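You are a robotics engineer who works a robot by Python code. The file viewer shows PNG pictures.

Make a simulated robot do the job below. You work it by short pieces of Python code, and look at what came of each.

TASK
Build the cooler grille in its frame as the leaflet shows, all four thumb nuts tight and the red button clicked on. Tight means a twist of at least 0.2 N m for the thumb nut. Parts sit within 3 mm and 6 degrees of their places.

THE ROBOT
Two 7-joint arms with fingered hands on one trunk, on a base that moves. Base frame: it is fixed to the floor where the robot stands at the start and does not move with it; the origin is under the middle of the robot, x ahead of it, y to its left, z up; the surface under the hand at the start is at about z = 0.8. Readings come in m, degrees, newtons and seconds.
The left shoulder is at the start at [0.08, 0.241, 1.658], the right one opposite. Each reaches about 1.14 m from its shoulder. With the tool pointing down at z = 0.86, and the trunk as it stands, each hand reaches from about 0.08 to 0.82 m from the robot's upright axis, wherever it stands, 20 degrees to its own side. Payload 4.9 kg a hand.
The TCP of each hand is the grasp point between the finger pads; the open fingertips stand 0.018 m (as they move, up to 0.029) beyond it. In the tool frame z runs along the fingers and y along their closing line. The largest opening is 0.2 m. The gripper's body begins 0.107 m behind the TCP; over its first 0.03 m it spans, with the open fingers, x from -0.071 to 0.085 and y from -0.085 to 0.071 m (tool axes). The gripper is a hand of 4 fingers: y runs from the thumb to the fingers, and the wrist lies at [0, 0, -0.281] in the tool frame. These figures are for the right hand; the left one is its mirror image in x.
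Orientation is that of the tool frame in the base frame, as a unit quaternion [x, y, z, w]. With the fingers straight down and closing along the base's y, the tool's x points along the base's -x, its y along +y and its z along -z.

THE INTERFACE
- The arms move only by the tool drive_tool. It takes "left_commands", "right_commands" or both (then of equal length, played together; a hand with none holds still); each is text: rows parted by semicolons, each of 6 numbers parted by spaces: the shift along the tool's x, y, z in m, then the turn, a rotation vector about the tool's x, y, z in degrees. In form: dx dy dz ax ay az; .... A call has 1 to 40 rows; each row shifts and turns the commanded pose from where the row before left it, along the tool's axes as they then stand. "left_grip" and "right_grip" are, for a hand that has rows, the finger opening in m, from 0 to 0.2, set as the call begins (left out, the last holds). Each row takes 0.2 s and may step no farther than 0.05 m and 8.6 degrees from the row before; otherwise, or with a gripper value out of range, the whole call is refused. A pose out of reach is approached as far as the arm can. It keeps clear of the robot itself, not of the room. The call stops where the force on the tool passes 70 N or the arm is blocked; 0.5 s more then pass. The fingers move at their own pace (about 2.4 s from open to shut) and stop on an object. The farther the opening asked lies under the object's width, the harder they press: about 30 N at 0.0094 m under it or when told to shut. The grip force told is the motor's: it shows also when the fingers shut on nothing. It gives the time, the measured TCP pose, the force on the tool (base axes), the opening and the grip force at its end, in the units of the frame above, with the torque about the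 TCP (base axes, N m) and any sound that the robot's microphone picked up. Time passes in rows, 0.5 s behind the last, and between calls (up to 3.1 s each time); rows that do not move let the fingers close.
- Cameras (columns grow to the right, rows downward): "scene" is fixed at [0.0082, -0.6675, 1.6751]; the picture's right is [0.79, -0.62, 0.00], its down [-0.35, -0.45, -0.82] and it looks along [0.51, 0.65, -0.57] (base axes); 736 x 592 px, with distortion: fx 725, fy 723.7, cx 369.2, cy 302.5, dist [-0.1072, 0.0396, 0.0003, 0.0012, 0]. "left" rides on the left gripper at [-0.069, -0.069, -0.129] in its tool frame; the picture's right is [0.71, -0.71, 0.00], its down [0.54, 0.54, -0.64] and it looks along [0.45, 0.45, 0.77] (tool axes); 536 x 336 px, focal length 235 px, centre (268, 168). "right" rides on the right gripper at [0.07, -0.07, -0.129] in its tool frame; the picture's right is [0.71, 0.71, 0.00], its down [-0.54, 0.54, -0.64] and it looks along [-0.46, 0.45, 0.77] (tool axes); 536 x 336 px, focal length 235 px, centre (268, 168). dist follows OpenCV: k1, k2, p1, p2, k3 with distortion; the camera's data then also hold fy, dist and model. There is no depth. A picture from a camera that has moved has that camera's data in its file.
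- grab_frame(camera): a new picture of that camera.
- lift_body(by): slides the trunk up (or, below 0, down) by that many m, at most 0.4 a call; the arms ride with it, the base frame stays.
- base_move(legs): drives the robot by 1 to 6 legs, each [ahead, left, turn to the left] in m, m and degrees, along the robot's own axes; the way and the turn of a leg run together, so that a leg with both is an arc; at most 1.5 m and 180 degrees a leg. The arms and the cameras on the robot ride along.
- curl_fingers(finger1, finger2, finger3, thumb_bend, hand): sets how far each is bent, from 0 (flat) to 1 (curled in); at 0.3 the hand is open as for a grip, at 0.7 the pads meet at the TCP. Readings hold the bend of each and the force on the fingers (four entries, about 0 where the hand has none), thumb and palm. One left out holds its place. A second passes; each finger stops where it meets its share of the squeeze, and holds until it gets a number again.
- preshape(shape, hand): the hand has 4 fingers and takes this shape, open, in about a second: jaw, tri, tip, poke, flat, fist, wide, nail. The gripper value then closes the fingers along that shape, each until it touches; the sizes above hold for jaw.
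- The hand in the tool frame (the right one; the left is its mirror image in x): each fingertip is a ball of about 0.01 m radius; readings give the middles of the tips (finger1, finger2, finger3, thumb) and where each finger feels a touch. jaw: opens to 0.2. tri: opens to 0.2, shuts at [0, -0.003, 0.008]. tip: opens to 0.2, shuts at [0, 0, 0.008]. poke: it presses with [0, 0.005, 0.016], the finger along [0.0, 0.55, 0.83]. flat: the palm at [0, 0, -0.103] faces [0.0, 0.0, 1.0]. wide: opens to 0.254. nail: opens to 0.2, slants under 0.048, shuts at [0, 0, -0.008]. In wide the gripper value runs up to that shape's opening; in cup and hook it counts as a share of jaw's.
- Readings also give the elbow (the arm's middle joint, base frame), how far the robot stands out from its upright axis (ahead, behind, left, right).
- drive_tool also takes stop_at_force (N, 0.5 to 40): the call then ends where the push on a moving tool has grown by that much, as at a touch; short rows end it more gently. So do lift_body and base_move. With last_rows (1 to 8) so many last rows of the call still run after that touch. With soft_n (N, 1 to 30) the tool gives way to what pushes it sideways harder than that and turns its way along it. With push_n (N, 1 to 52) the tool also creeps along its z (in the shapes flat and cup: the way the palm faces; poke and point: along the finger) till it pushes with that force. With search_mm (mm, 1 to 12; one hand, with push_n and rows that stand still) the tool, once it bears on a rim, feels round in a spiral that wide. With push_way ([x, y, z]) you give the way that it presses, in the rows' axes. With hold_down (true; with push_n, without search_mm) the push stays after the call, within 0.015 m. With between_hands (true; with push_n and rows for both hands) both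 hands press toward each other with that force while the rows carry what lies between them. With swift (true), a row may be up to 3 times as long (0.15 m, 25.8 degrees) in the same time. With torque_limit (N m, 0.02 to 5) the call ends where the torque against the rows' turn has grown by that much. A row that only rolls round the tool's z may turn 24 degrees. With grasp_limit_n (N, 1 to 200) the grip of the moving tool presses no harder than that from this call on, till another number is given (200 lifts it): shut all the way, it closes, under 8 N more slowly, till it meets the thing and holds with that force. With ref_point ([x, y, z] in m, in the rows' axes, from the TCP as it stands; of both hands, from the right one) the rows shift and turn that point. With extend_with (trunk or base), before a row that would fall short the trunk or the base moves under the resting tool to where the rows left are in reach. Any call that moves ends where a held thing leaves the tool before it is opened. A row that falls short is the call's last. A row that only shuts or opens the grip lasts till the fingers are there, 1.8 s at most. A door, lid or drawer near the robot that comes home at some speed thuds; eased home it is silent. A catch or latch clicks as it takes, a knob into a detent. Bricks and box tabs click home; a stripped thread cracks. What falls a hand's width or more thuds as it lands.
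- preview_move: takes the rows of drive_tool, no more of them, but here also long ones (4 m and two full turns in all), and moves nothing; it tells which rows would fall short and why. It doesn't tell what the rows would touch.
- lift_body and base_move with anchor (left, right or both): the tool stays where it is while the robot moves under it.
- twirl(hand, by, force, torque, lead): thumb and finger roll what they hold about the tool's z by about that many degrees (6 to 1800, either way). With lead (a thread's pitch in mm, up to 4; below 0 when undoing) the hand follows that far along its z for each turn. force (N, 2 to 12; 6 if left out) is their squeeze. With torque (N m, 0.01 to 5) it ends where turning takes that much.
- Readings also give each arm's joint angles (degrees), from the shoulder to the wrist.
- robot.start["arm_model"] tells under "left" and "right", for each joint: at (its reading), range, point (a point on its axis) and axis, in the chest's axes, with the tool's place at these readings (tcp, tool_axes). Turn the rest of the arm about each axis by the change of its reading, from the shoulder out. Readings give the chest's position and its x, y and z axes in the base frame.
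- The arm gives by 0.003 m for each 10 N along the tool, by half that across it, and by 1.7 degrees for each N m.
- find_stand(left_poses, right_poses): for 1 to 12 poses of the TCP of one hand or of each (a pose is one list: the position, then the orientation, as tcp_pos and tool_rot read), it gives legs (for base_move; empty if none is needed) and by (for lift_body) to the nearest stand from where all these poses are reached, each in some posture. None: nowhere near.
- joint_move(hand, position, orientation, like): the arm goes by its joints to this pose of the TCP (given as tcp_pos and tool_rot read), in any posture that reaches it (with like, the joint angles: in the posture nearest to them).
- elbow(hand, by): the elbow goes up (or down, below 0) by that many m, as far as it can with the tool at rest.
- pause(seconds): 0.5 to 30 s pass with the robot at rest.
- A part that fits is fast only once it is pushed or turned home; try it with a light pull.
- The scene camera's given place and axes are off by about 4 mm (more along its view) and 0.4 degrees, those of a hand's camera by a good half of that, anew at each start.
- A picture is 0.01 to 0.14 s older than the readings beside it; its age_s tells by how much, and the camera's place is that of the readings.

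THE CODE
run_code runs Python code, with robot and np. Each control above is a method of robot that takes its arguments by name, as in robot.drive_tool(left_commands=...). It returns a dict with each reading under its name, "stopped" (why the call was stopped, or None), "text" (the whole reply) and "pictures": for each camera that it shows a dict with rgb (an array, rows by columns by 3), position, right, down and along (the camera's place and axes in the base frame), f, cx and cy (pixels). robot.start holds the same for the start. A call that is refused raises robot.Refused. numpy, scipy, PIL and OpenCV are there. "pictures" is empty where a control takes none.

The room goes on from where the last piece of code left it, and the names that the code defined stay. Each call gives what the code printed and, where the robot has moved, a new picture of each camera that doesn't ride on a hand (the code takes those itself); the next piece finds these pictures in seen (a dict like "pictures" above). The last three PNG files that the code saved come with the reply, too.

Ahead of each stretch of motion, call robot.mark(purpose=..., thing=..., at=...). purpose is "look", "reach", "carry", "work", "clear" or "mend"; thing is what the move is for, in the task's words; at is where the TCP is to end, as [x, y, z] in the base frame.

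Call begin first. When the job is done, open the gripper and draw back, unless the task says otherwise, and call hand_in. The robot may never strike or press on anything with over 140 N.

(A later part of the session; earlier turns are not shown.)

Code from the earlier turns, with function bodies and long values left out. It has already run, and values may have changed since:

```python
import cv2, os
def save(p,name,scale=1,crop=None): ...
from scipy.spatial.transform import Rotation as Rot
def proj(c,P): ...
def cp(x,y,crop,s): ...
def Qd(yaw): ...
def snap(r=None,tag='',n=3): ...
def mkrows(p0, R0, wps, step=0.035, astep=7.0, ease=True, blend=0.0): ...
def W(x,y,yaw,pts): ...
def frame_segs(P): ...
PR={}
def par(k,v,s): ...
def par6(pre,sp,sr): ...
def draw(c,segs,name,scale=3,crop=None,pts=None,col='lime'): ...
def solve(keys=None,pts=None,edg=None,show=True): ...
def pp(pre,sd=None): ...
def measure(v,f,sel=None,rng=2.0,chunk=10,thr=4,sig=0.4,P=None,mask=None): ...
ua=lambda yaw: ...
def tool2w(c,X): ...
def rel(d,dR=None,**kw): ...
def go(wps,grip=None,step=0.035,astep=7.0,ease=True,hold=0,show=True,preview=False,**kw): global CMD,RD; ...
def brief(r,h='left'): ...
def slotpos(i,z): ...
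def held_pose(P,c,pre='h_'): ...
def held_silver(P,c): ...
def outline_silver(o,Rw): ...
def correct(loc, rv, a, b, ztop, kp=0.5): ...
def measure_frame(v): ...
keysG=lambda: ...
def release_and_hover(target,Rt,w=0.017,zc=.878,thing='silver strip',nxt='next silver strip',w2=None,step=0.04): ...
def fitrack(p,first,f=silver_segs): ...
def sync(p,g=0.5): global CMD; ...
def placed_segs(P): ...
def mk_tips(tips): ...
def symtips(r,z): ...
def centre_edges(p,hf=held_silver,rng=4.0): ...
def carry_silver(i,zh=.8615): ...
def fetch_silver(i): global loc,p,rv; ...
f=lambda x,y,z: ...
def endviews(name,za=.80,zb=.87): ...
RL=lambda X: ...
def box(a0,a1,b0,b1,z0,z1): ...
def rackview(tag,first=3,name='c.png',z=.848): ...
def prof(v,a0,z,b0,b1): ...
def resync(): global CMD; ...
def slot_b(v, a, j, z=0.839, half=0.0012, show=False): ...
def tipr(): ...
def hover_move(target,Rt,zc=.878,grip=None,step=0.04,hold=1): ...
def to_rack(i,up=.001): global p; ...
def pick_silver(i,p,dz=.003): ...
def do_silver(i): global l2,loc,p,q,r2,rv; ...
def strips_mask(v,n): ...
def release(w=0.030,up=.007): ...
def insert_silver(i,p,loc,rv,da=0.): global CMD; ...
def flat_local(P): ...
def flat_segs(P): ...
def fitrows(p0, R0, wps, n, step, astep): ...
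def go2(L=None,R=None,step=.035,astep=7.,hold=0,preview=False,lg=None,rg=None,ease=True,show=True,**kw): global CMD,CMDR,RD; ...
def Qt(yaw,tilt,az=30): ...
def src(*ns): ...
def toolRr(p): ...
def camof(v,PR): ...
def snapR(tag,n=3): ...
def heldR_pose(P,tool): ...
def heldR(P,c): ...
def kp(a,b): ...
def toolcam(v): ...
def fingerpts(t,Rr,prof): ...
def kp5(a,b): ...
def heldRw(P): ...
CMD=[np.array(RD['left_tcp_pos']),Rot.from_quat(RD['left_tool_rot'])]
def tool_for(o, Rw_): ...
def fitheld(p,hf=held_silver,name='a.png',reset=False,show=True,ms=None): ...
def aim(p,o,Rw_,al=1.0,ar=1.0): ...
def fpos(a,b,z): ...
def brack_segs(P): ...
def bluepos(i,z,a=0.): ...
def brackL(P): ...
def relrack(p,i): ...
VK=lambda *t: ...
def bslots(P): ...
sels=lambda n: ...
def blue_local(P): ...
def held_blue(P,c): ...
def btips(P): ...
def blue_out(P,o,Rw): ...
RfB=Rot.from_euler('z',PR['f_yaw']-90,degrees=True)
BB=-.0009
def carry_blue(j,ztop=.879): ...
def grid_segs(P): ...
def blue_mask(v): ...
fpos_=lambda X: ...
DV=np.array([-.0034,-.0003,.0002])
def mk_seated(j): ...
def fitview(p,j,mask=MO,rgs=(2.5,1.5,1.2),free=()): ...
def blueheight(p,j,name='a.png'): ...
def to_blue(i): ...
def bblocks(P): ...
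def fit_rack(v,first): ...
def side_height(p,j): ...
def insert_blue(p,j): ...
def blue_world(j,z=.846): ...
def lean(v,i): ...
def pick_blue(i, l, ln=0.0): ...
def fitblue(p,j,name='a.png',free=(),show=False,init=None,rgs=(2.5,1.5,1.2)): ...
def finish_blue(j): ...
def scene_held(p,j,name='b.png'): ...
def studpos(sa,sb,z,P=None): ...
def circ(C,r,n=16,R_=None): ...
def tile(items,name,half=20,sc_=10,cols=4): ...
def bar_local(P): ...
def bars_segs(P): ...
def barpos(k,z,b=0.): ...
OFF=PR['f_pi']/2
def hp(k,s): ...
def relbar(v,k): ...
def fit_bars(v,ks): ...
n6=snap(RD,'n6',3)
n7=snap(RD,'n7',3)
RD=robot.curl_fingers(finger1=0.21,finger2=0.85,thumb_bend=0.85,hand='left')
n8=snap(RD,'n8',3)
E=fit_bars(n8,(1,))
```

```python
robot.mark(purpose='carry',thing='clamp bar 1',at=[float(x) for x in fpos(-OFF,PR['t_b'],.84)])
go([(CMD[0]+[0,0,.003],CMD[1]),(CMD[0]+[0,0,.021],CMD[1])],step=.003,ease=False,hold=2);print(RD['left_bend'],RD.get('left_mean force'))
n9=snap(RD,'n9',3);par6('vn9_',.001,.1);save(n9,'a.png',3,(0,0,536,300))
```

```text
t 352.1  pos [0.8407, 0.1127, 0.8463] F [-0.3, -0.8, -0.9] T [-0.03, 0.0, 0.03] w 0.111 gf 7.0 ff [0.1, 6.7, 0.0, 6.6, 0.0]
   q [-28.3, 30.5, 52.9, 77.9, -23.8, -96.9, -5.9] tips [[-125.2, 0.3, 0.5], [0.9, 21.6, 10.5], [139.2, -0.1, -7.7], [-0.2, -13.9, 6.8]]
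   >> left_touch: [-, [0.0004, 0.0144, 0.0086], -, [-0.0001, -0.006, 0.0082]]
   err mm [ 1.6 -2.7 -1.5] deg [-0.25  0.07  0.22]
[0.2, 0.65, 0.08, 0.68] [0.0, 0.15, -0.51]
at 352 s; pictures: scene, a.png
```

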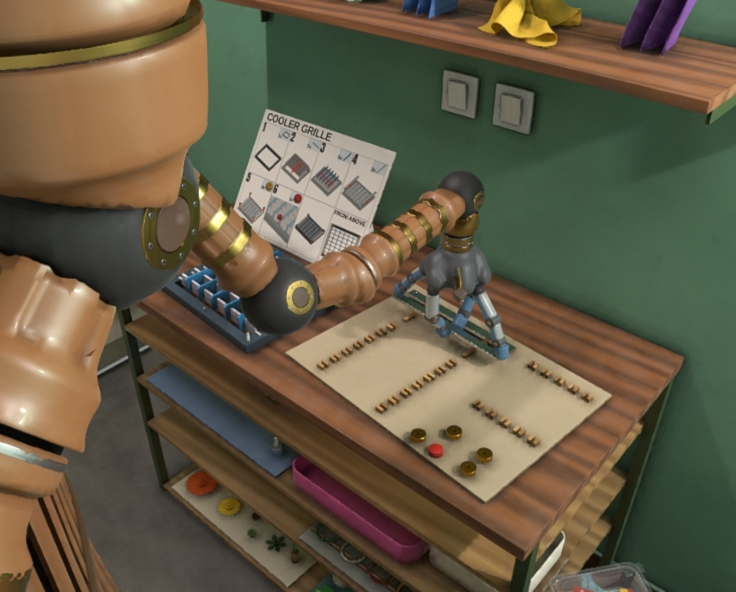

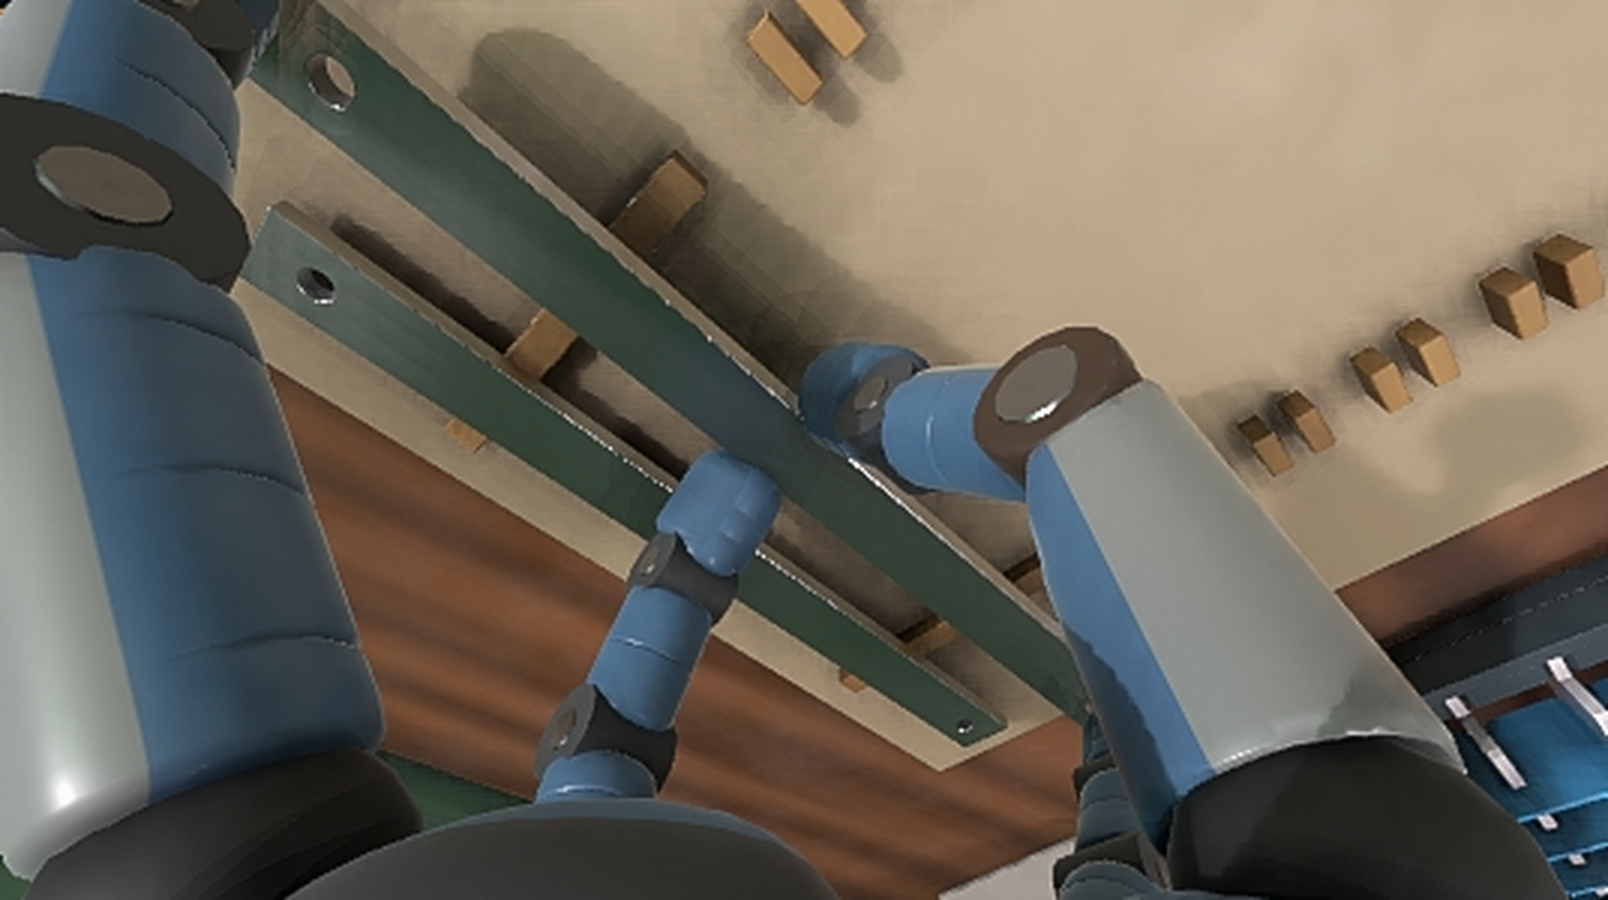

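```python
RSB=Qd(-90).inv()
JK=['j_a','j_b','j_z','j_yaw','j_pitch','j_roll']
for k,v,s in zip(JK,[.004,OFF,-.009,0,0,6.],[.003,.002,.003,2,2,8]): par(k,v,s)
def bar_pose(P,tool):
    t,Rr=tool;Rw=Rr*RSB
    return t+Rw.apply([P['j_a'],P['j_b'],P['j_z']]),Rw*Rot.from_euler('yxz',[P['j_roll'],P['j_pitch'],P['j_yaw']],degrees=True)
def held_bar(P,c):
    nm,sg=bar_local(P);w,L=P['r_w'],P['r_L']
    sg=np.concatenate([sg,[[[-w,-L+.003,-P['r_t']],[-w,L-.003,-P['r_t']]]],circ(np.array([0,-P['r_h'],-P['r_t']]),P['r_hr']-.0003,8)]);nm=nm+['b-']+['l-']*8
    o,Rw=bar_pose(P,c['tool']);return nm,o+Rw.apply(sg.reshape(-1,3)).reshape(sg.shape)
held_bar.percam=True
MT2=np.ones((336,536),np.uint8)
for poly in([(262,108),(320,112),(360,100),(400,115),(536,230),(536,336),(355,336),(350,205),(338,170),(300,168),(262,143)],[(240,145),(266,160),(240,215),(226,270),(170,270),(205,180)],[(0,0),(96,0),(84,32),(88,80),(134,250),(150,336),(0,336)],[(0,262),(536,262),(536,336),(0,336)]):
    cv2.fillPoly(MT2,[np.array(poly)],0)
def fit_heldbar(v,u=None,name='a.png',rgs=(3,2,1.2)):
    pts=[]
    if u is not None:
        def f(P):
            o,Rw=bar_pose(P,camof(v,P)['tool']);return o+Rw.apply([0,-P['r_h'],0])
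        pts=[(v,f,np.array(cp(*u,(0,0),3)),.5)];solve(['j_a','j_b'],pts,[],show=False)
    for rg in rgs:
        E=[measure(v,held_bar,lambda n:n in('s+','s-','h-'),rng=rg,thr=6,mask=MT2,sig=.35)];sd=solve(JK,pts,E,show=False)
    pp('j_',sd);c=camof(v,PR)
    if name: draw(c,held_bar(PR,c)[1],name,4,(70,0,390,260),E[0][4])
    return E
E=fit_heldbar(n9,(331,82))
tips0=np.array(RD['left_fingertips'])
go([(CMD[0]+[-.008,.005,.036],CMD[1])],step=.01,hold=1);print((np.array(RD['left_fingertips'])-tips0).round(4))
n10=snap(RD,'n10',3);par6('vn10_',.001,.1);E=fit_heldbar(n10,name='b.png')
```

```text
j_a=0.0049(0.0011)  j_b=0.0170(0.0007)  j_z=-0.0072(0.0021)  j_yaw=-0.5118(0.2452)  j_pitch=0.4528(0.4577)  j_roll=9.1596(1.2313)
t 353.4  pos [0.832, 0.1196, 0.8834] F [-1.1, 0.4, -1.1] T [-0.02, 0.01, -0.01] w 0.111 gf 6.5 ff [0.0, 6.6, 0.0, 6.6, 0.0]
   q [-29.3, 30.0, 52.5, 83.9, -23.6, -102.1, -6.8] tips [[-125.2, 0.3, 0.5], [0.9, 21.6, 10.5], [139.2, -0.1, -7.7], [-0.2, -13.9, 6.8]]
   >> left_touch: [-, [-0.0004, 0.0153, 0.0092], -, [-0.0001, -0.0062, 0.0082]]
   err mm [ 0.9 -0.8 -0.4] deg [-0.16 -0.01  0.22]
[[0. 0. 0.]
 [0. 0. 0.]
 [0. 0. 0.]
 [0. 0. 0.]]
j_a=0.0055(0.0010)  j_b=0.0167(0.0006)  j_z=-0.0082(0.0020)  j_yaw=-0.6777(0.2463)  j_pitch=0.1408(0.4589)  j_roll=8.1250(1.1627)
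at 353 s; pictures: scene, a.png, b.png
```

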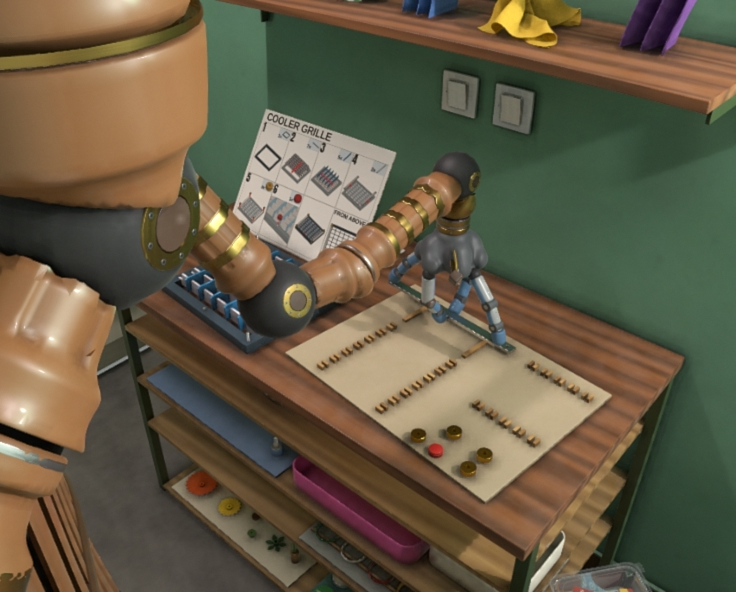

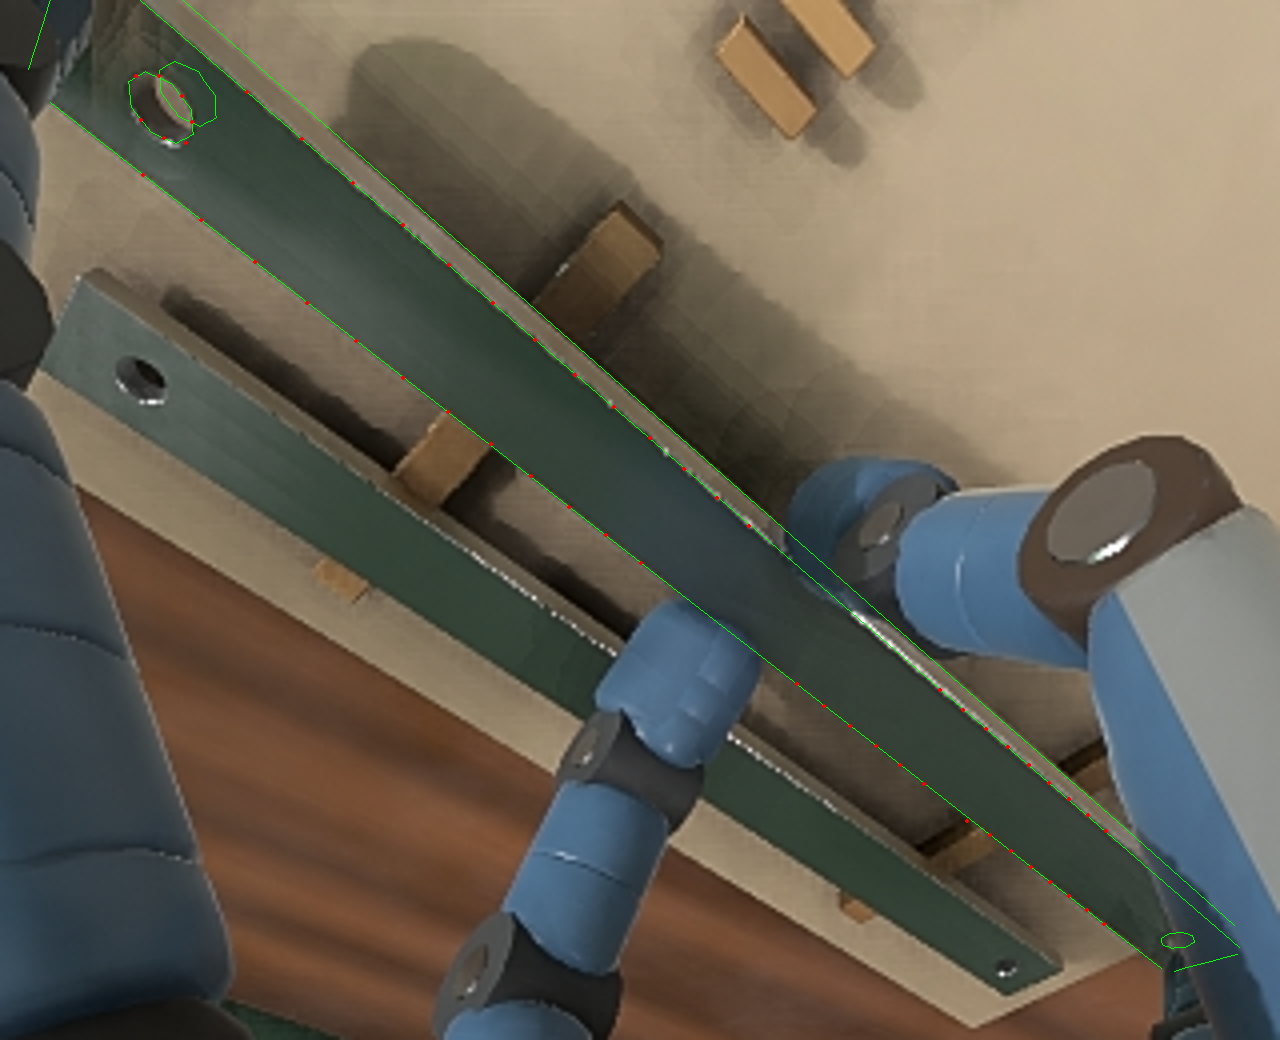

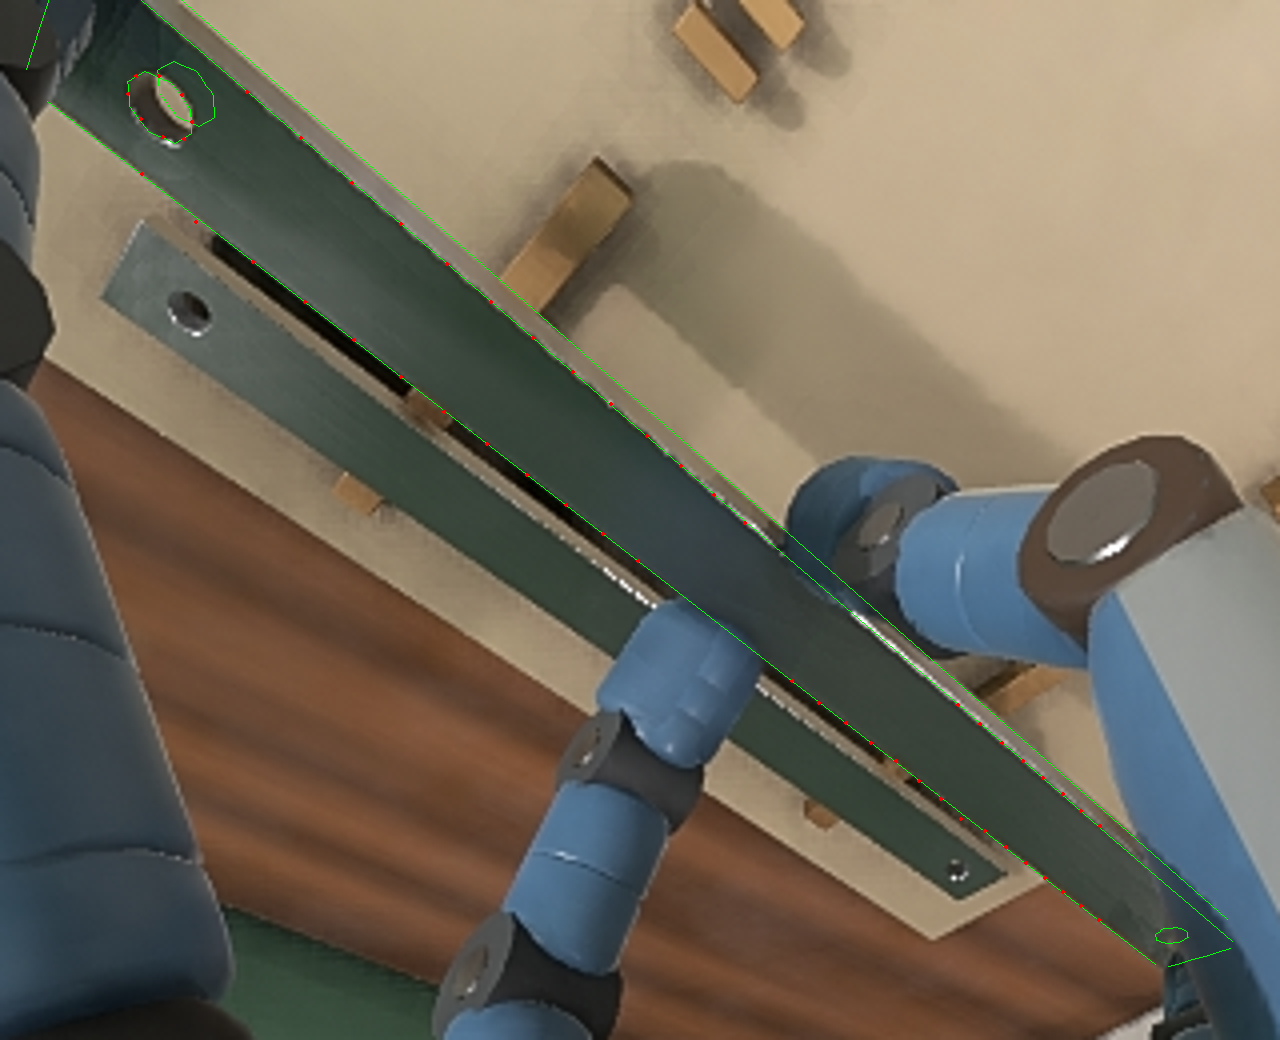

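```python
for k,v,s in zip(JK,[.005,.0167,-.009,-.6,.6,8.],[.001,.001,.001,1,.35,2]): par(k,v,s)
E=fit_heldbar(n10,name=None,rgs=(2,1.2))
def tool_for_bar(o,Rw_):
    Rn=Rw_*Rot.from_euler('yxz',[PR['j_roll'],PR['j_pitch'],PR['j_yaw']],degrees=True).inv()
    return o-Rn.apply([PR['j_a'],PR['j_b'],PR['j_z']]),Rn*RSB.inv()
T0,Rt=tool_for_bar(fpos(0,PR['t_b'],.854),RfB);T0=T0-DV*.5;print(T0,Rt.apply([0,0,1]))
wp=[(np.array([.78,.17,.893]),Qd(-100)),(np.array([.66,.34,.893]),Qd(-150)),(T0+[.005,-.07,.028],Rt),(T0+[0,-.01,.02],Rt),(T0+[0,0,.008],Rt),(T0,Rt)]
go(wp,step=.022,astep=4.5,preview=True);print(len(mkrows(*CMD,wp,.022,4.5)))
rows=mkrows(*CMD,wp,.022,4.5);p,Rr=CMD[0].copy(),CMD[1]
lf=lambda X:((X[:2]-[.808,.412])@np.array([.983,.183])-.556*(X[2]-.801)).round(3)
for r in rows[::3]:
    p=p+Rr.apply(r[:3]);Rr=Rr*Rot.from_rotvec(r[3:],degrees=True);o_,R_=bar_pose(PR,(p,Rr));e_=o_+R_.apply([0,.14,-.006]);print(p.round(3),e_.round(3),lf(e_))
```

```text
j_a=0.0056(0.0004)  j_b=0.0165(0.0003)  j_z=-0.0084(0.0008)  j_yaw=-0.5148(0.1494)  j_pitch=0.4612(0.2729)  j_roll=7.9625(0.5721)
[0.59799366 0.65194267 0.861634  ] [ 0.00632468 -0.13860945 -0.99032693]
every row is in reach
left fingertips at the last pose, as now bent (base frame): [[0.475, 0.637, 0.861], [0.602, 0.628, 0.854], [0.738, 0.668, 0.867], [0.598, 0.664, 0.852]]
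31
[0.823 0.128 0.885] [0.823 0.285 0.872] -0.048
[0.807 0.14  0.887] [0.819 0.297 0.874] -0.051
[0.792 0.152 0.887] [0.816 0.306 0.874] -0.052
[0.776 0.16  0.887] [0.812 0.313 0.874] -0.055
[0.759 0.167 0.887] [0.806 0.316 0.874] -0.06
[0.74  0.177 0.887] [0.794 0.324 0.874] -0.07
[0.721 0.188 0.887] [0.78  0.333 0.873] -0.082
[0.702 0.197 0.888] [0.766 0.339 0.874] -0.095
[0.681 0.204 0.889] [0.751 0.344 0.875] -0.11
[0.662 0.213 0.889] [0.731 0.354 0.874] -0.127
[0.659 0.215 0.879] [0.729 0.355 0.864] -0.123
at 353 s; pictures: scene
```

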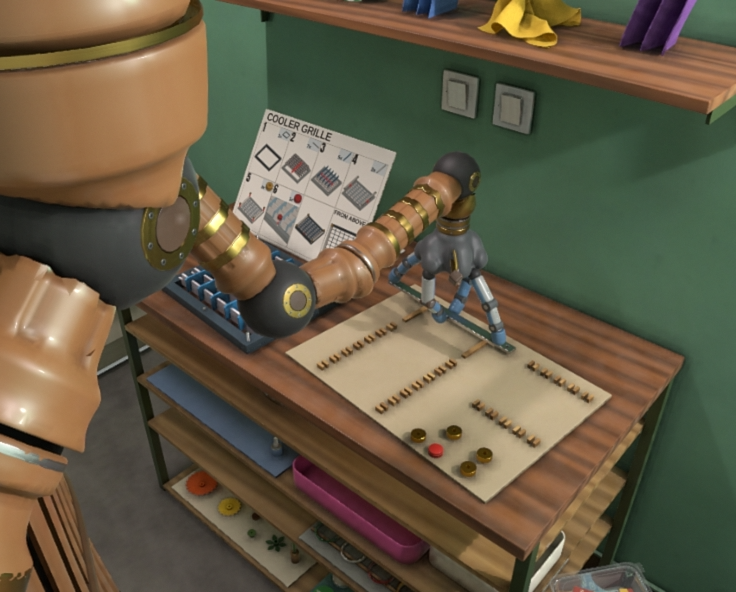

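```python
p,Rr=CMD[0].copy(),CMD[1];cl=[];zs=[]
for r in rows:
    p=p+Rr.apply(r[:3]);Rr=Rr*Rot.from_rotvec(r[3:],degrees=True);o_,R_=bar_pose(PR,(p,Rr));e_=o_+R_.apply([0,.14,-.006]);cl.append(lf(e_) if e_[1]>.38 else -1);zs.append(p[2])
print(max(cl),np.round(zs,3))
if max(cl)<-.02:
    go(wp,step=.022,astep=4.5,hold=2)
    n11=snap(RD,'n11',4);par6('vn11_',.002,.2);c=camof(n11,PR)
    studs=lambda:np.concatenate([circ(studpos(sa,sb,z),r,10) for sa in(-1,1) for sb in(-1,1) for z,r in((PR['f_zt'],.003),(PR['t_z'],.002))])
    draw(c,np.concatenate([held_bar(PR,c)[1],frame_segs(PR)[1],studs(),grid_segs(PR)[1]]),'a.png',3,(0,0,536,300));save(n11,'b.png',3,(0,0,536,300))
```

```text
-0.033 [0.885 0.888 0.891 0.893 0.893 0.893 0.893 0.893 0.893 0.893 0.893 0.893
 0.893 0.893 0.893 0.893 0.892 0.892 0.892 0.892 0.891 0.891 0.891 0.89
 0.89  0.89  0.888 0.886 0.883 0.872 0.862]
t 360.7  pos [0.5985, 0.6496, 0.861] F [-0.4, -0.2, -1.1] T [0.02, 0.0, 0.0] w 0.1106 gf 6.6 ff [0.2, 6.7, 0.1, 6.7, 0.0]
   q [31.9, 29.3, 50.9, 80.1, -19.5, -106.2, -152.4] tips [[-125.2, 0.3, 0.5], [0.9, 21.6, 10.5], [139.2, -0.1, -7.7], [-0.2, -13.9, 6.8]]
   >> left_touch: [-, [0.0003, 0.0146, 0.0091], -, [-0.0001, -0.0058, 0.0081]]
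   err mm [ 0.5 -2.3 -0.6] deg [0.17 0.17 0.23]
at 361 s; pictures: scene, a.png, b.png
```

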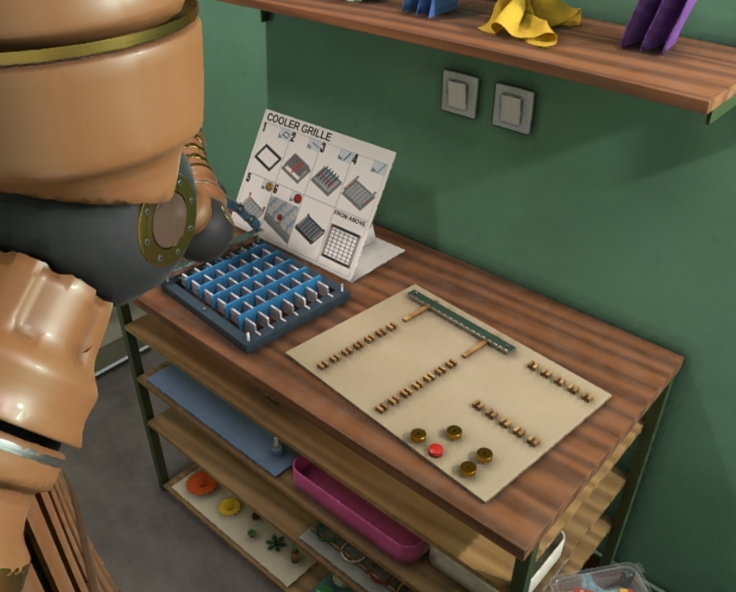

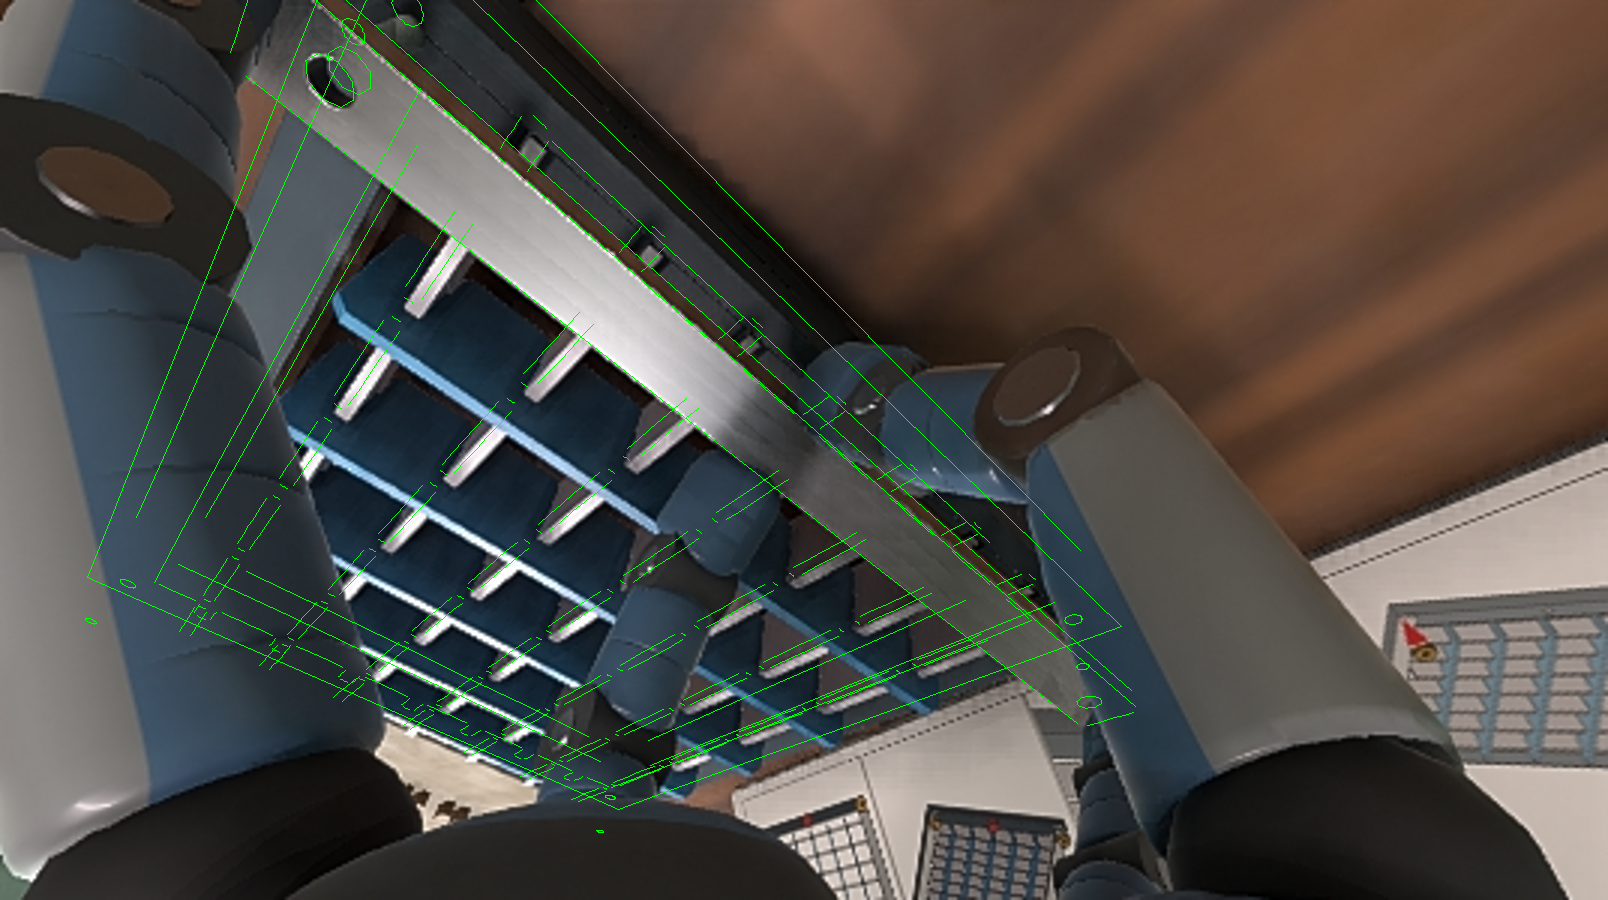

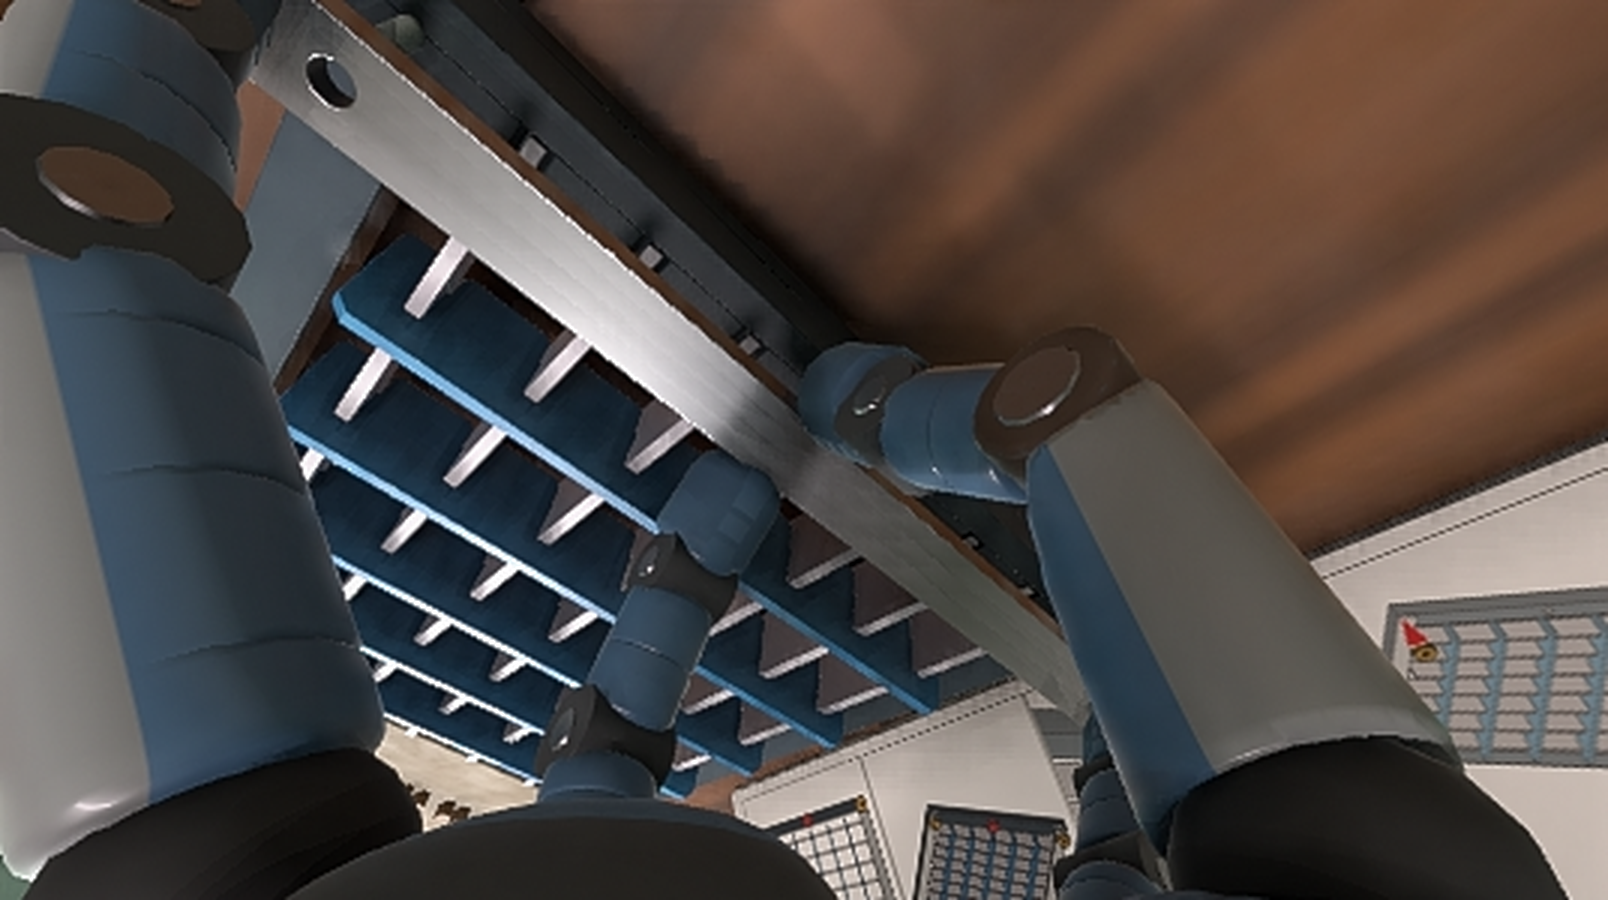

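```python
par('q_z',.8462,.0003);par('q_b',BB,.0004)
def blues_segs(P):
    G=[];nm=[]
    for j in range(5):
        for k in(-1,1):
            b=(j-2)*P['s_ps']+P['q_b']+k*.002;G.append([[-.103,b,P['q_z']],[.103,b,P['q_z']]]);nm.append('bl%d%s'%(j,'-+'[k>0]))
    return nm,W(P['f_x'],P['f_y'],P['f_yaw'],np.array(G))
def tops_segs(P):
    # silver top edges, kept away from the blue strips
    t=P['s_t']/2;ps=P['s_ps'];G=[];nm=[]
    for i in range(7):
        a=(i-3)*P['f_pi']+P['g%d_a'%i]
        for j in range(6):
            b0=max((j-3)*ps+.008,-.128);b1=min((j-2)*ps-.008,.128)
            for k in(-1,1): G.append([[a+k*t,b0-.001,P['g_z']],[a+k*t,b1-.001,P['g_z']]]);nm.append('sv%d%d'%(i,j))
    return nm,W(P['f_x'],P['f_y'],P['f_yaw'],np.array(G))
def polymask(c,boxes,dil=3):
    m=np.zeros((336,536),np.uint8)
    for X in boxes:
        u=proj(c,X)
        if u.min()>-3000: cv2.fillConvexPoly(m,cv2.convexHull(u.round().astype(np.int32)),1)
    return cv2.dilate(m,np.ones((dil,dil),np.uint8))
def bluebox():
    As=np.linspace(-.11,.11,8)
    return [fpos_(np.array([[a,(j-2)*PR['s_ps']+BB+s*.002,z] for s in(-1,1) for a in(a0,a1) for z in(.8385,.8465)])) for j in range(5) for a0,a1 in zip(As[:-1],As[1:])]
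def barbox(o,Rw):
    Bs=np.linspace(-.138,.138,8)
    return [o+Rw.apply([[s*.0103,b,z] for s in(-1,1) for b in(b0,b1) for z in(0,-.006)]) for b0,b1 in zip(Bs[:-1],Bs[1:])]
def fit_grille(v,mask,extra=None,pts=(),rgs=(2.5,1.5,1.2),init=None,sp=.002,free=()):
    pre='v'+v['tag']+'_'
    if init is not None:
        par6(pre,sp,.25)
        for k,x in zip(('x','y','z','rx','ry','rz'),init): par(pre+k,x,sp if len(k)==1 else .25)
    if pts: solve(VK(v['tag']),list(pts),[],show=False)
    for rg in rgs:
        c=camof(v,PR);m=mask.copy()
        if extra: m&=1-polymask(c,extra(c),5)
        E=[measure(v,blues_segs,None,rng=rg,thr=12,mask=m,sig=.4,chunk=14),measure(v,tops_segs,None,rng=rg,thr=22,mask=m&(1-polymask(c,bluebox())),sig=.4,chunk=9)]
        sd=solve(VK(v['tag'])+list(free),[],[e for e in E if len(e[2])],show=rg==rgs[-1])
    pp(pre,sd);return E
FP=lambda a,b,z:(lambda P:W(P['f_x'],P['f_y'],P['f_yaw'],[a,b,z]))
pi_=PR['f_pi']
pts=[(n11,FP(*X),np.array(cp(*u,(0,0),3)),1.) for X,u in(((-.124,.147,.8225),(403,33)),((-3*pi_,.146,.8225),(538,146)),((-2*pi_,.146,.8225),(655,251)),((-pi_,.146,.8225),(753,339)),((-.107,.095,.846),(342,312)),((.107,.095,.846),(928,710)))]
E=fit_grille(n11,MT2,lambda c:barbox(*bar_pose(PR,c['tool'])),pts,init=[-.003,.002,0,0,0,0],sp=.003)
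Eb=fit_heldbar(n11,name=None,rgs=(2,1.2))
def barloc(v,sb):
    o,Rw=bar_pose(PR,camof(v,PR)['tool']);out=[]
    for s in(-1,1):
        h=o+Rw.apply([0,s*PR['r_h'],-.006]);out.append(W(0,0,-PR['f_yaw'],h-studpos(s,sb,PR['t_z'])))
    rv=W(0,0,-PR['f_yaw'],(Rw*RfB.inv()).as_rotvec(degrees=True));print('holes (underside) - stud tops mm',(np.array(out)*1e3).round(1).tolist(),'rot',rv.round(2));return np.array(out),rv
barloc(n11,1);c=camof(n11,PR)
draw(c,np.concatenate([held_bar(PR,c)[1],studs(),blues_segs(PR)[1],tops_segs(PR)[1],frame_segs(PR)[1][[1,2,16,17]]]),'a.png',4,(70,0,400,270),np.concatenate([e[4] for e in E]))
```

```text
edge n11 blues_segs 62 med|r| px 0.11
 edge n11 tops_segs 48 med|r| px 0.19
vn11_x=-0.0025(0.0001)  vn11_rx=0.0022(0.0581)  vn11_y=0.0018(0.0002)  vn11_ry=-0.1118(0.0738)  vn11_z=-0.0028(0.0002)  vn11_rz=-0.0323(0.0734)
j_a=0.0053(0.0004)  j_b=0.0165(0.0003)  j_z=-0.0084(0.0008)  j_yaw=-0.2032(0.1470)  j_pitch=0.7515(0.2697)  j_roll=6.1880(0.6006)
holes (underside) - stud tops mm [[1.5, -1.4, 2.2], [1.5, 1.0, 2.9]] rot [-1.63 -0.17  0.55]
at 361 s; pictures: a.png
```

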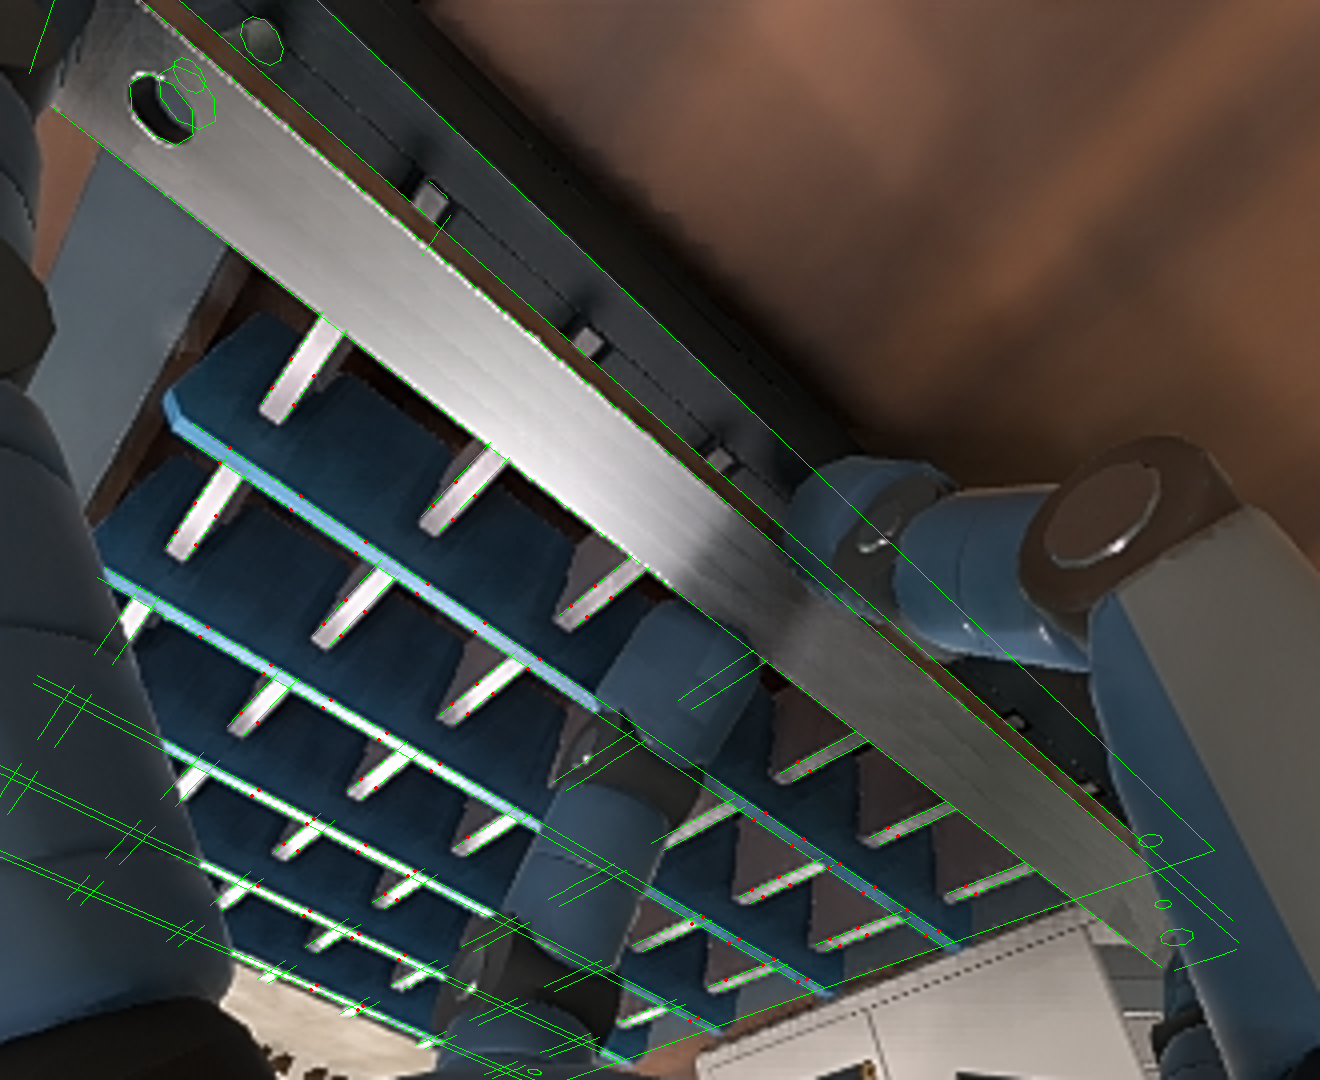

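```python
for k,v,s in zip(JK,[.0054,.0165,-.0084,-.35,.6,7.],[.0004,.0003,.0006,.15,.2,.6]): par(k,v,s)
Eb=fit_heldbar(n11,name=None,rgs=(1.2,))
def aim_bar(v,o,Rw_):
    t,Rr=camof(v,PR)['tool'];T,R_=tool_for_bar(o,Rw_);return T+CMD[0]-t,(CMD[1]*Rr.inv())*R_
P1,R1=aim_bar(n11,fpos(0,PR['t_b'],.8498),RfB)
go([(P1,R1)],step=.002,astep=.6,ease=False,stop_at_force=3)
vinit=lambda tag:[PR['v'+tag+'_'+k] for k in('x','y','z','rx','ry','rz')]
n12=snap(RD,'n12',3);E=fit_grille(n12,MT2,lambda c:barbox(*bar_pose(PR,c['tool'])),init=vinit('n11'),rgs=(3,2,1.2));Eb=fit_heldbar(n12,name=None,rgs=(1.2,));d,rv=barloc(n12,1)
c=camof(n12,PR);draw(c,np.concatenate([held_bar(PR,c)[1],studs(),blues_segs(PR)[1],tops_segs(PR)[1]]),'a.png',8,(70,0,220,110),np.concatenate([e[4] for e in E]))
```

```text
j_a=0.0053(0.0002)  j_b=0.0166(0.0002)  j_z=-0.0083(0.0004)  j_yaw=-0.2829(0.0817)  j_pitch=0.6201(0.1482)  j_roll=6.4620(0.3546)
t 361.6  pos [0.5976, 0.6501, 0.8584] F [0.1, -1.0, -0.1] T [0.04, 0.0, 0.04] w 0.1106 gf 7.1 ff [0.2, 6.8, 0.1, 6.8, 0.1]
   q [31.3, 28.6, 50.6, 80.9, -19.6, -105.5, -152.3] tips [[-125.2, 0.3, 0.5], [0.9, 21.6, 10.5], [139.2, -0.1, -7.7], [-0.2, -13.9, 6.8]]
   >> left_touch: [-, [-0.0005, 0.0152, 0.009], -, [-0.0006, -0.0061, 0.0086]]
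   err mm [ 1.1 -1.6 -2.8] deg [0.07 0.24 0.09]
 edge n12 blues_segs 64 med|r| px 0.09
 edge n12 tops_segs 50 med|r| px 0.15
vn12_x=-0.0024(0.0001)  vn12_rx=-0.1569(0.0574)  vn12_y=0.0009(0.0002)  vn12_ry=-0.1402(0.0724)  vn12_z=-0.0012(0.0002)  vn12_rz=0.0473(0.0718)
j_a=0.0053(0.0002)  j_b=0.0166(0.0002)  j_z=-0.0083(0.0004)  j_yaw=-0.2758(0.0813)  j_pitch=0.6256(0.1481)  j_roll=6.4715(0.3544)
holes (underside) - stud tops mm [[1.0, 0.1, 2.5], [1.0, 0.1, 2.4]] rot [-0.25  0.03  0.  ]
at 362 s; pictures: scene, a.png
```

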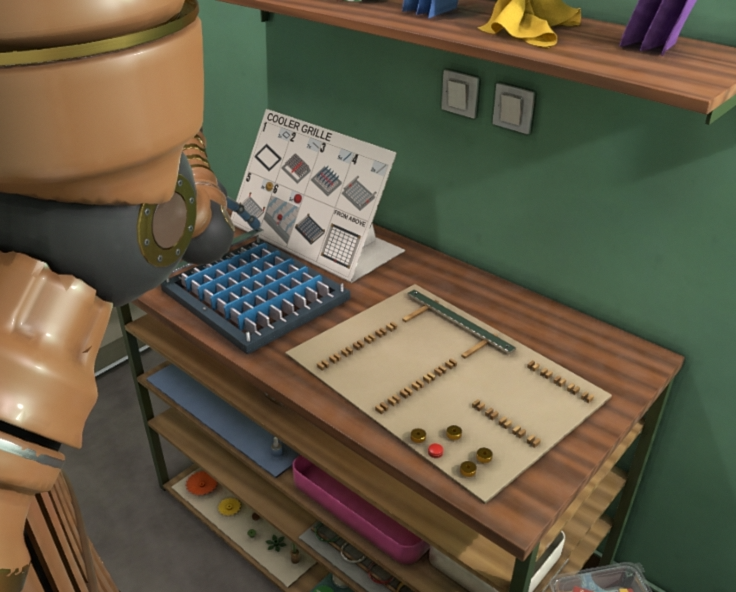

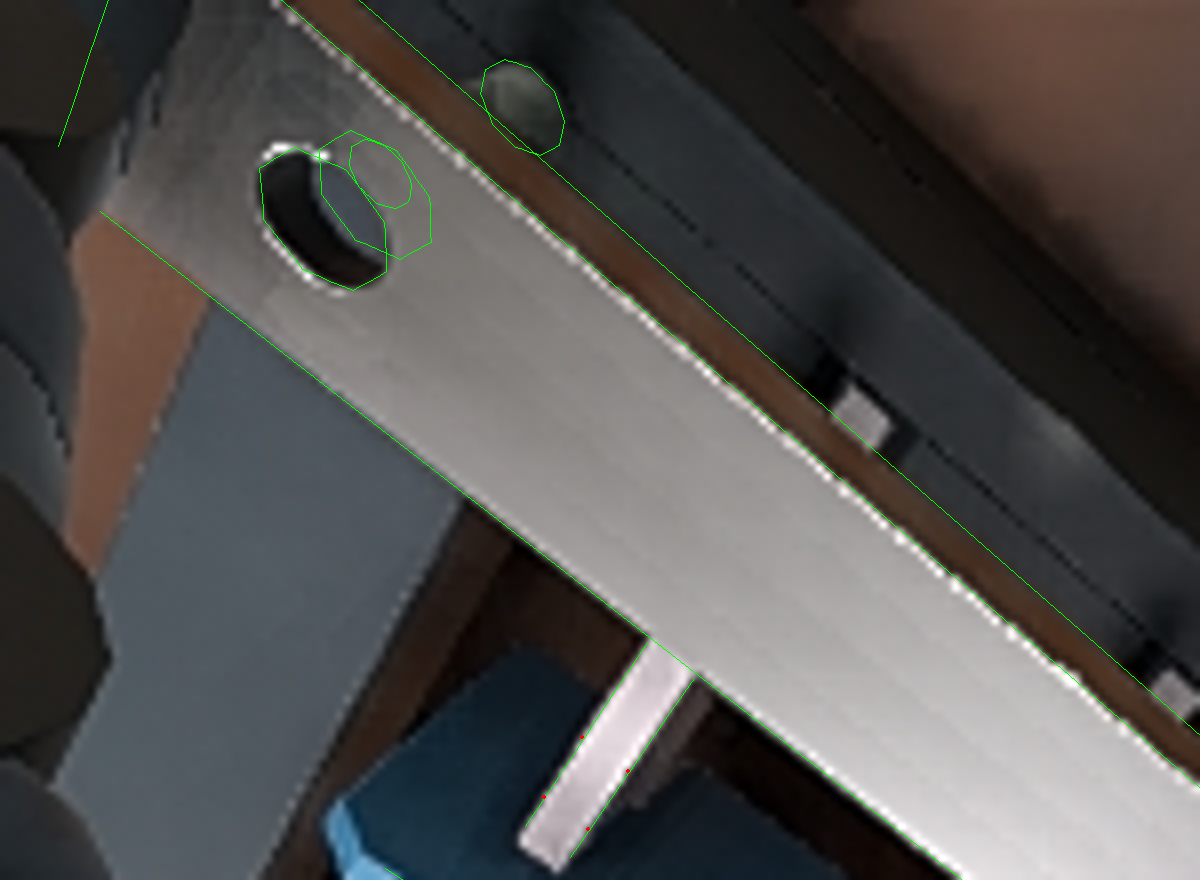

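```python
P1=CMD[0]-.001*ua(PR['f_yaw'])-[0,0,.001]
go([(P1,CMD[1]),(P1-[0,0,.0085],CMD[1])],step=.0015,ease=False,stop_at_force=3)
for k,s in zip(JK,[.0006,.0005,.001,.5,1.,1.5]): par(k,PR[k],s)
n13=snap(RD,'n13',3);E=fit_grille(n13,MT2,lambda c:barbox(*bar_pose(PR,c['tool'])),init=vinit('n12'),rgs=(3,2,1.2));Eb=fit_heldbar(n13,name=None,rgs=(2.5,1.2,));d,rv=barloc(n13,1)
c=camof(n13,PR);draw(c,np.concatenate([held_bar(PR,c)[1],studs()]),'a.png',4,(70,0,400,270));save(n13,'b.png',8,(70,0,220,110))
```

```text
t 363.5  pos [0.5967, 0.6513, 0.8509] F [-0.3, 0.6, 0.9] T [0.02, -0.21, -0.01] w 0.1092 gf 7.2 ff [0.0, 6.8, 1.4, 6.8, 0.1]
   q [31.6, 28.2, 50.7, 80.2, -19.0, -104.4, -152.4] tips [[-122.3, 0.5, 1.1], [0.6, 22.3, 10.3], [139.2, -0.1, -7.7], [-0.2, -13.9, 6.8]]
   >> left_touch: [-, [-0.0007, 0.0148, 0.0093], [0.1398, -0.0009, 0.0005], [-0.0006, -0.0061, 0.007]]
   err mm [ 1.2 -0.3 -0.8] deg [-0.03 -0.1   0.23]
 edge n13 blues_segs 57 med|r| px 0.08
 edge n13 tops_segs 61 med|r| px 0.2
vn13_x=-0.0023(0.0001)  vn13_rx=-0.0086(0.0559)  vn13_y=0.0010(0.0002)  vn13_ry=-0.1265(0.0665)  vn13_z=-0.0020(0.0002)  vn13_rz=-0.0441(0.0659)
j_a=0.0052(0.0004)  j_b=0.0167(0.0003)  j_z=-0.0077(0.0007)  j_yaw=-0.2916(0.1856)  j_pitch=1.9841(0.3487)  j_roll=5.4915(0.5336)
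holes (underside) - stud tops mm [[0.4, 0.8, -9.0], [0.3, 1.2, -1.8]] rot [-1.1  -1.67  0.07]
at 363 s; pictures: scene, a.png, b.png
```

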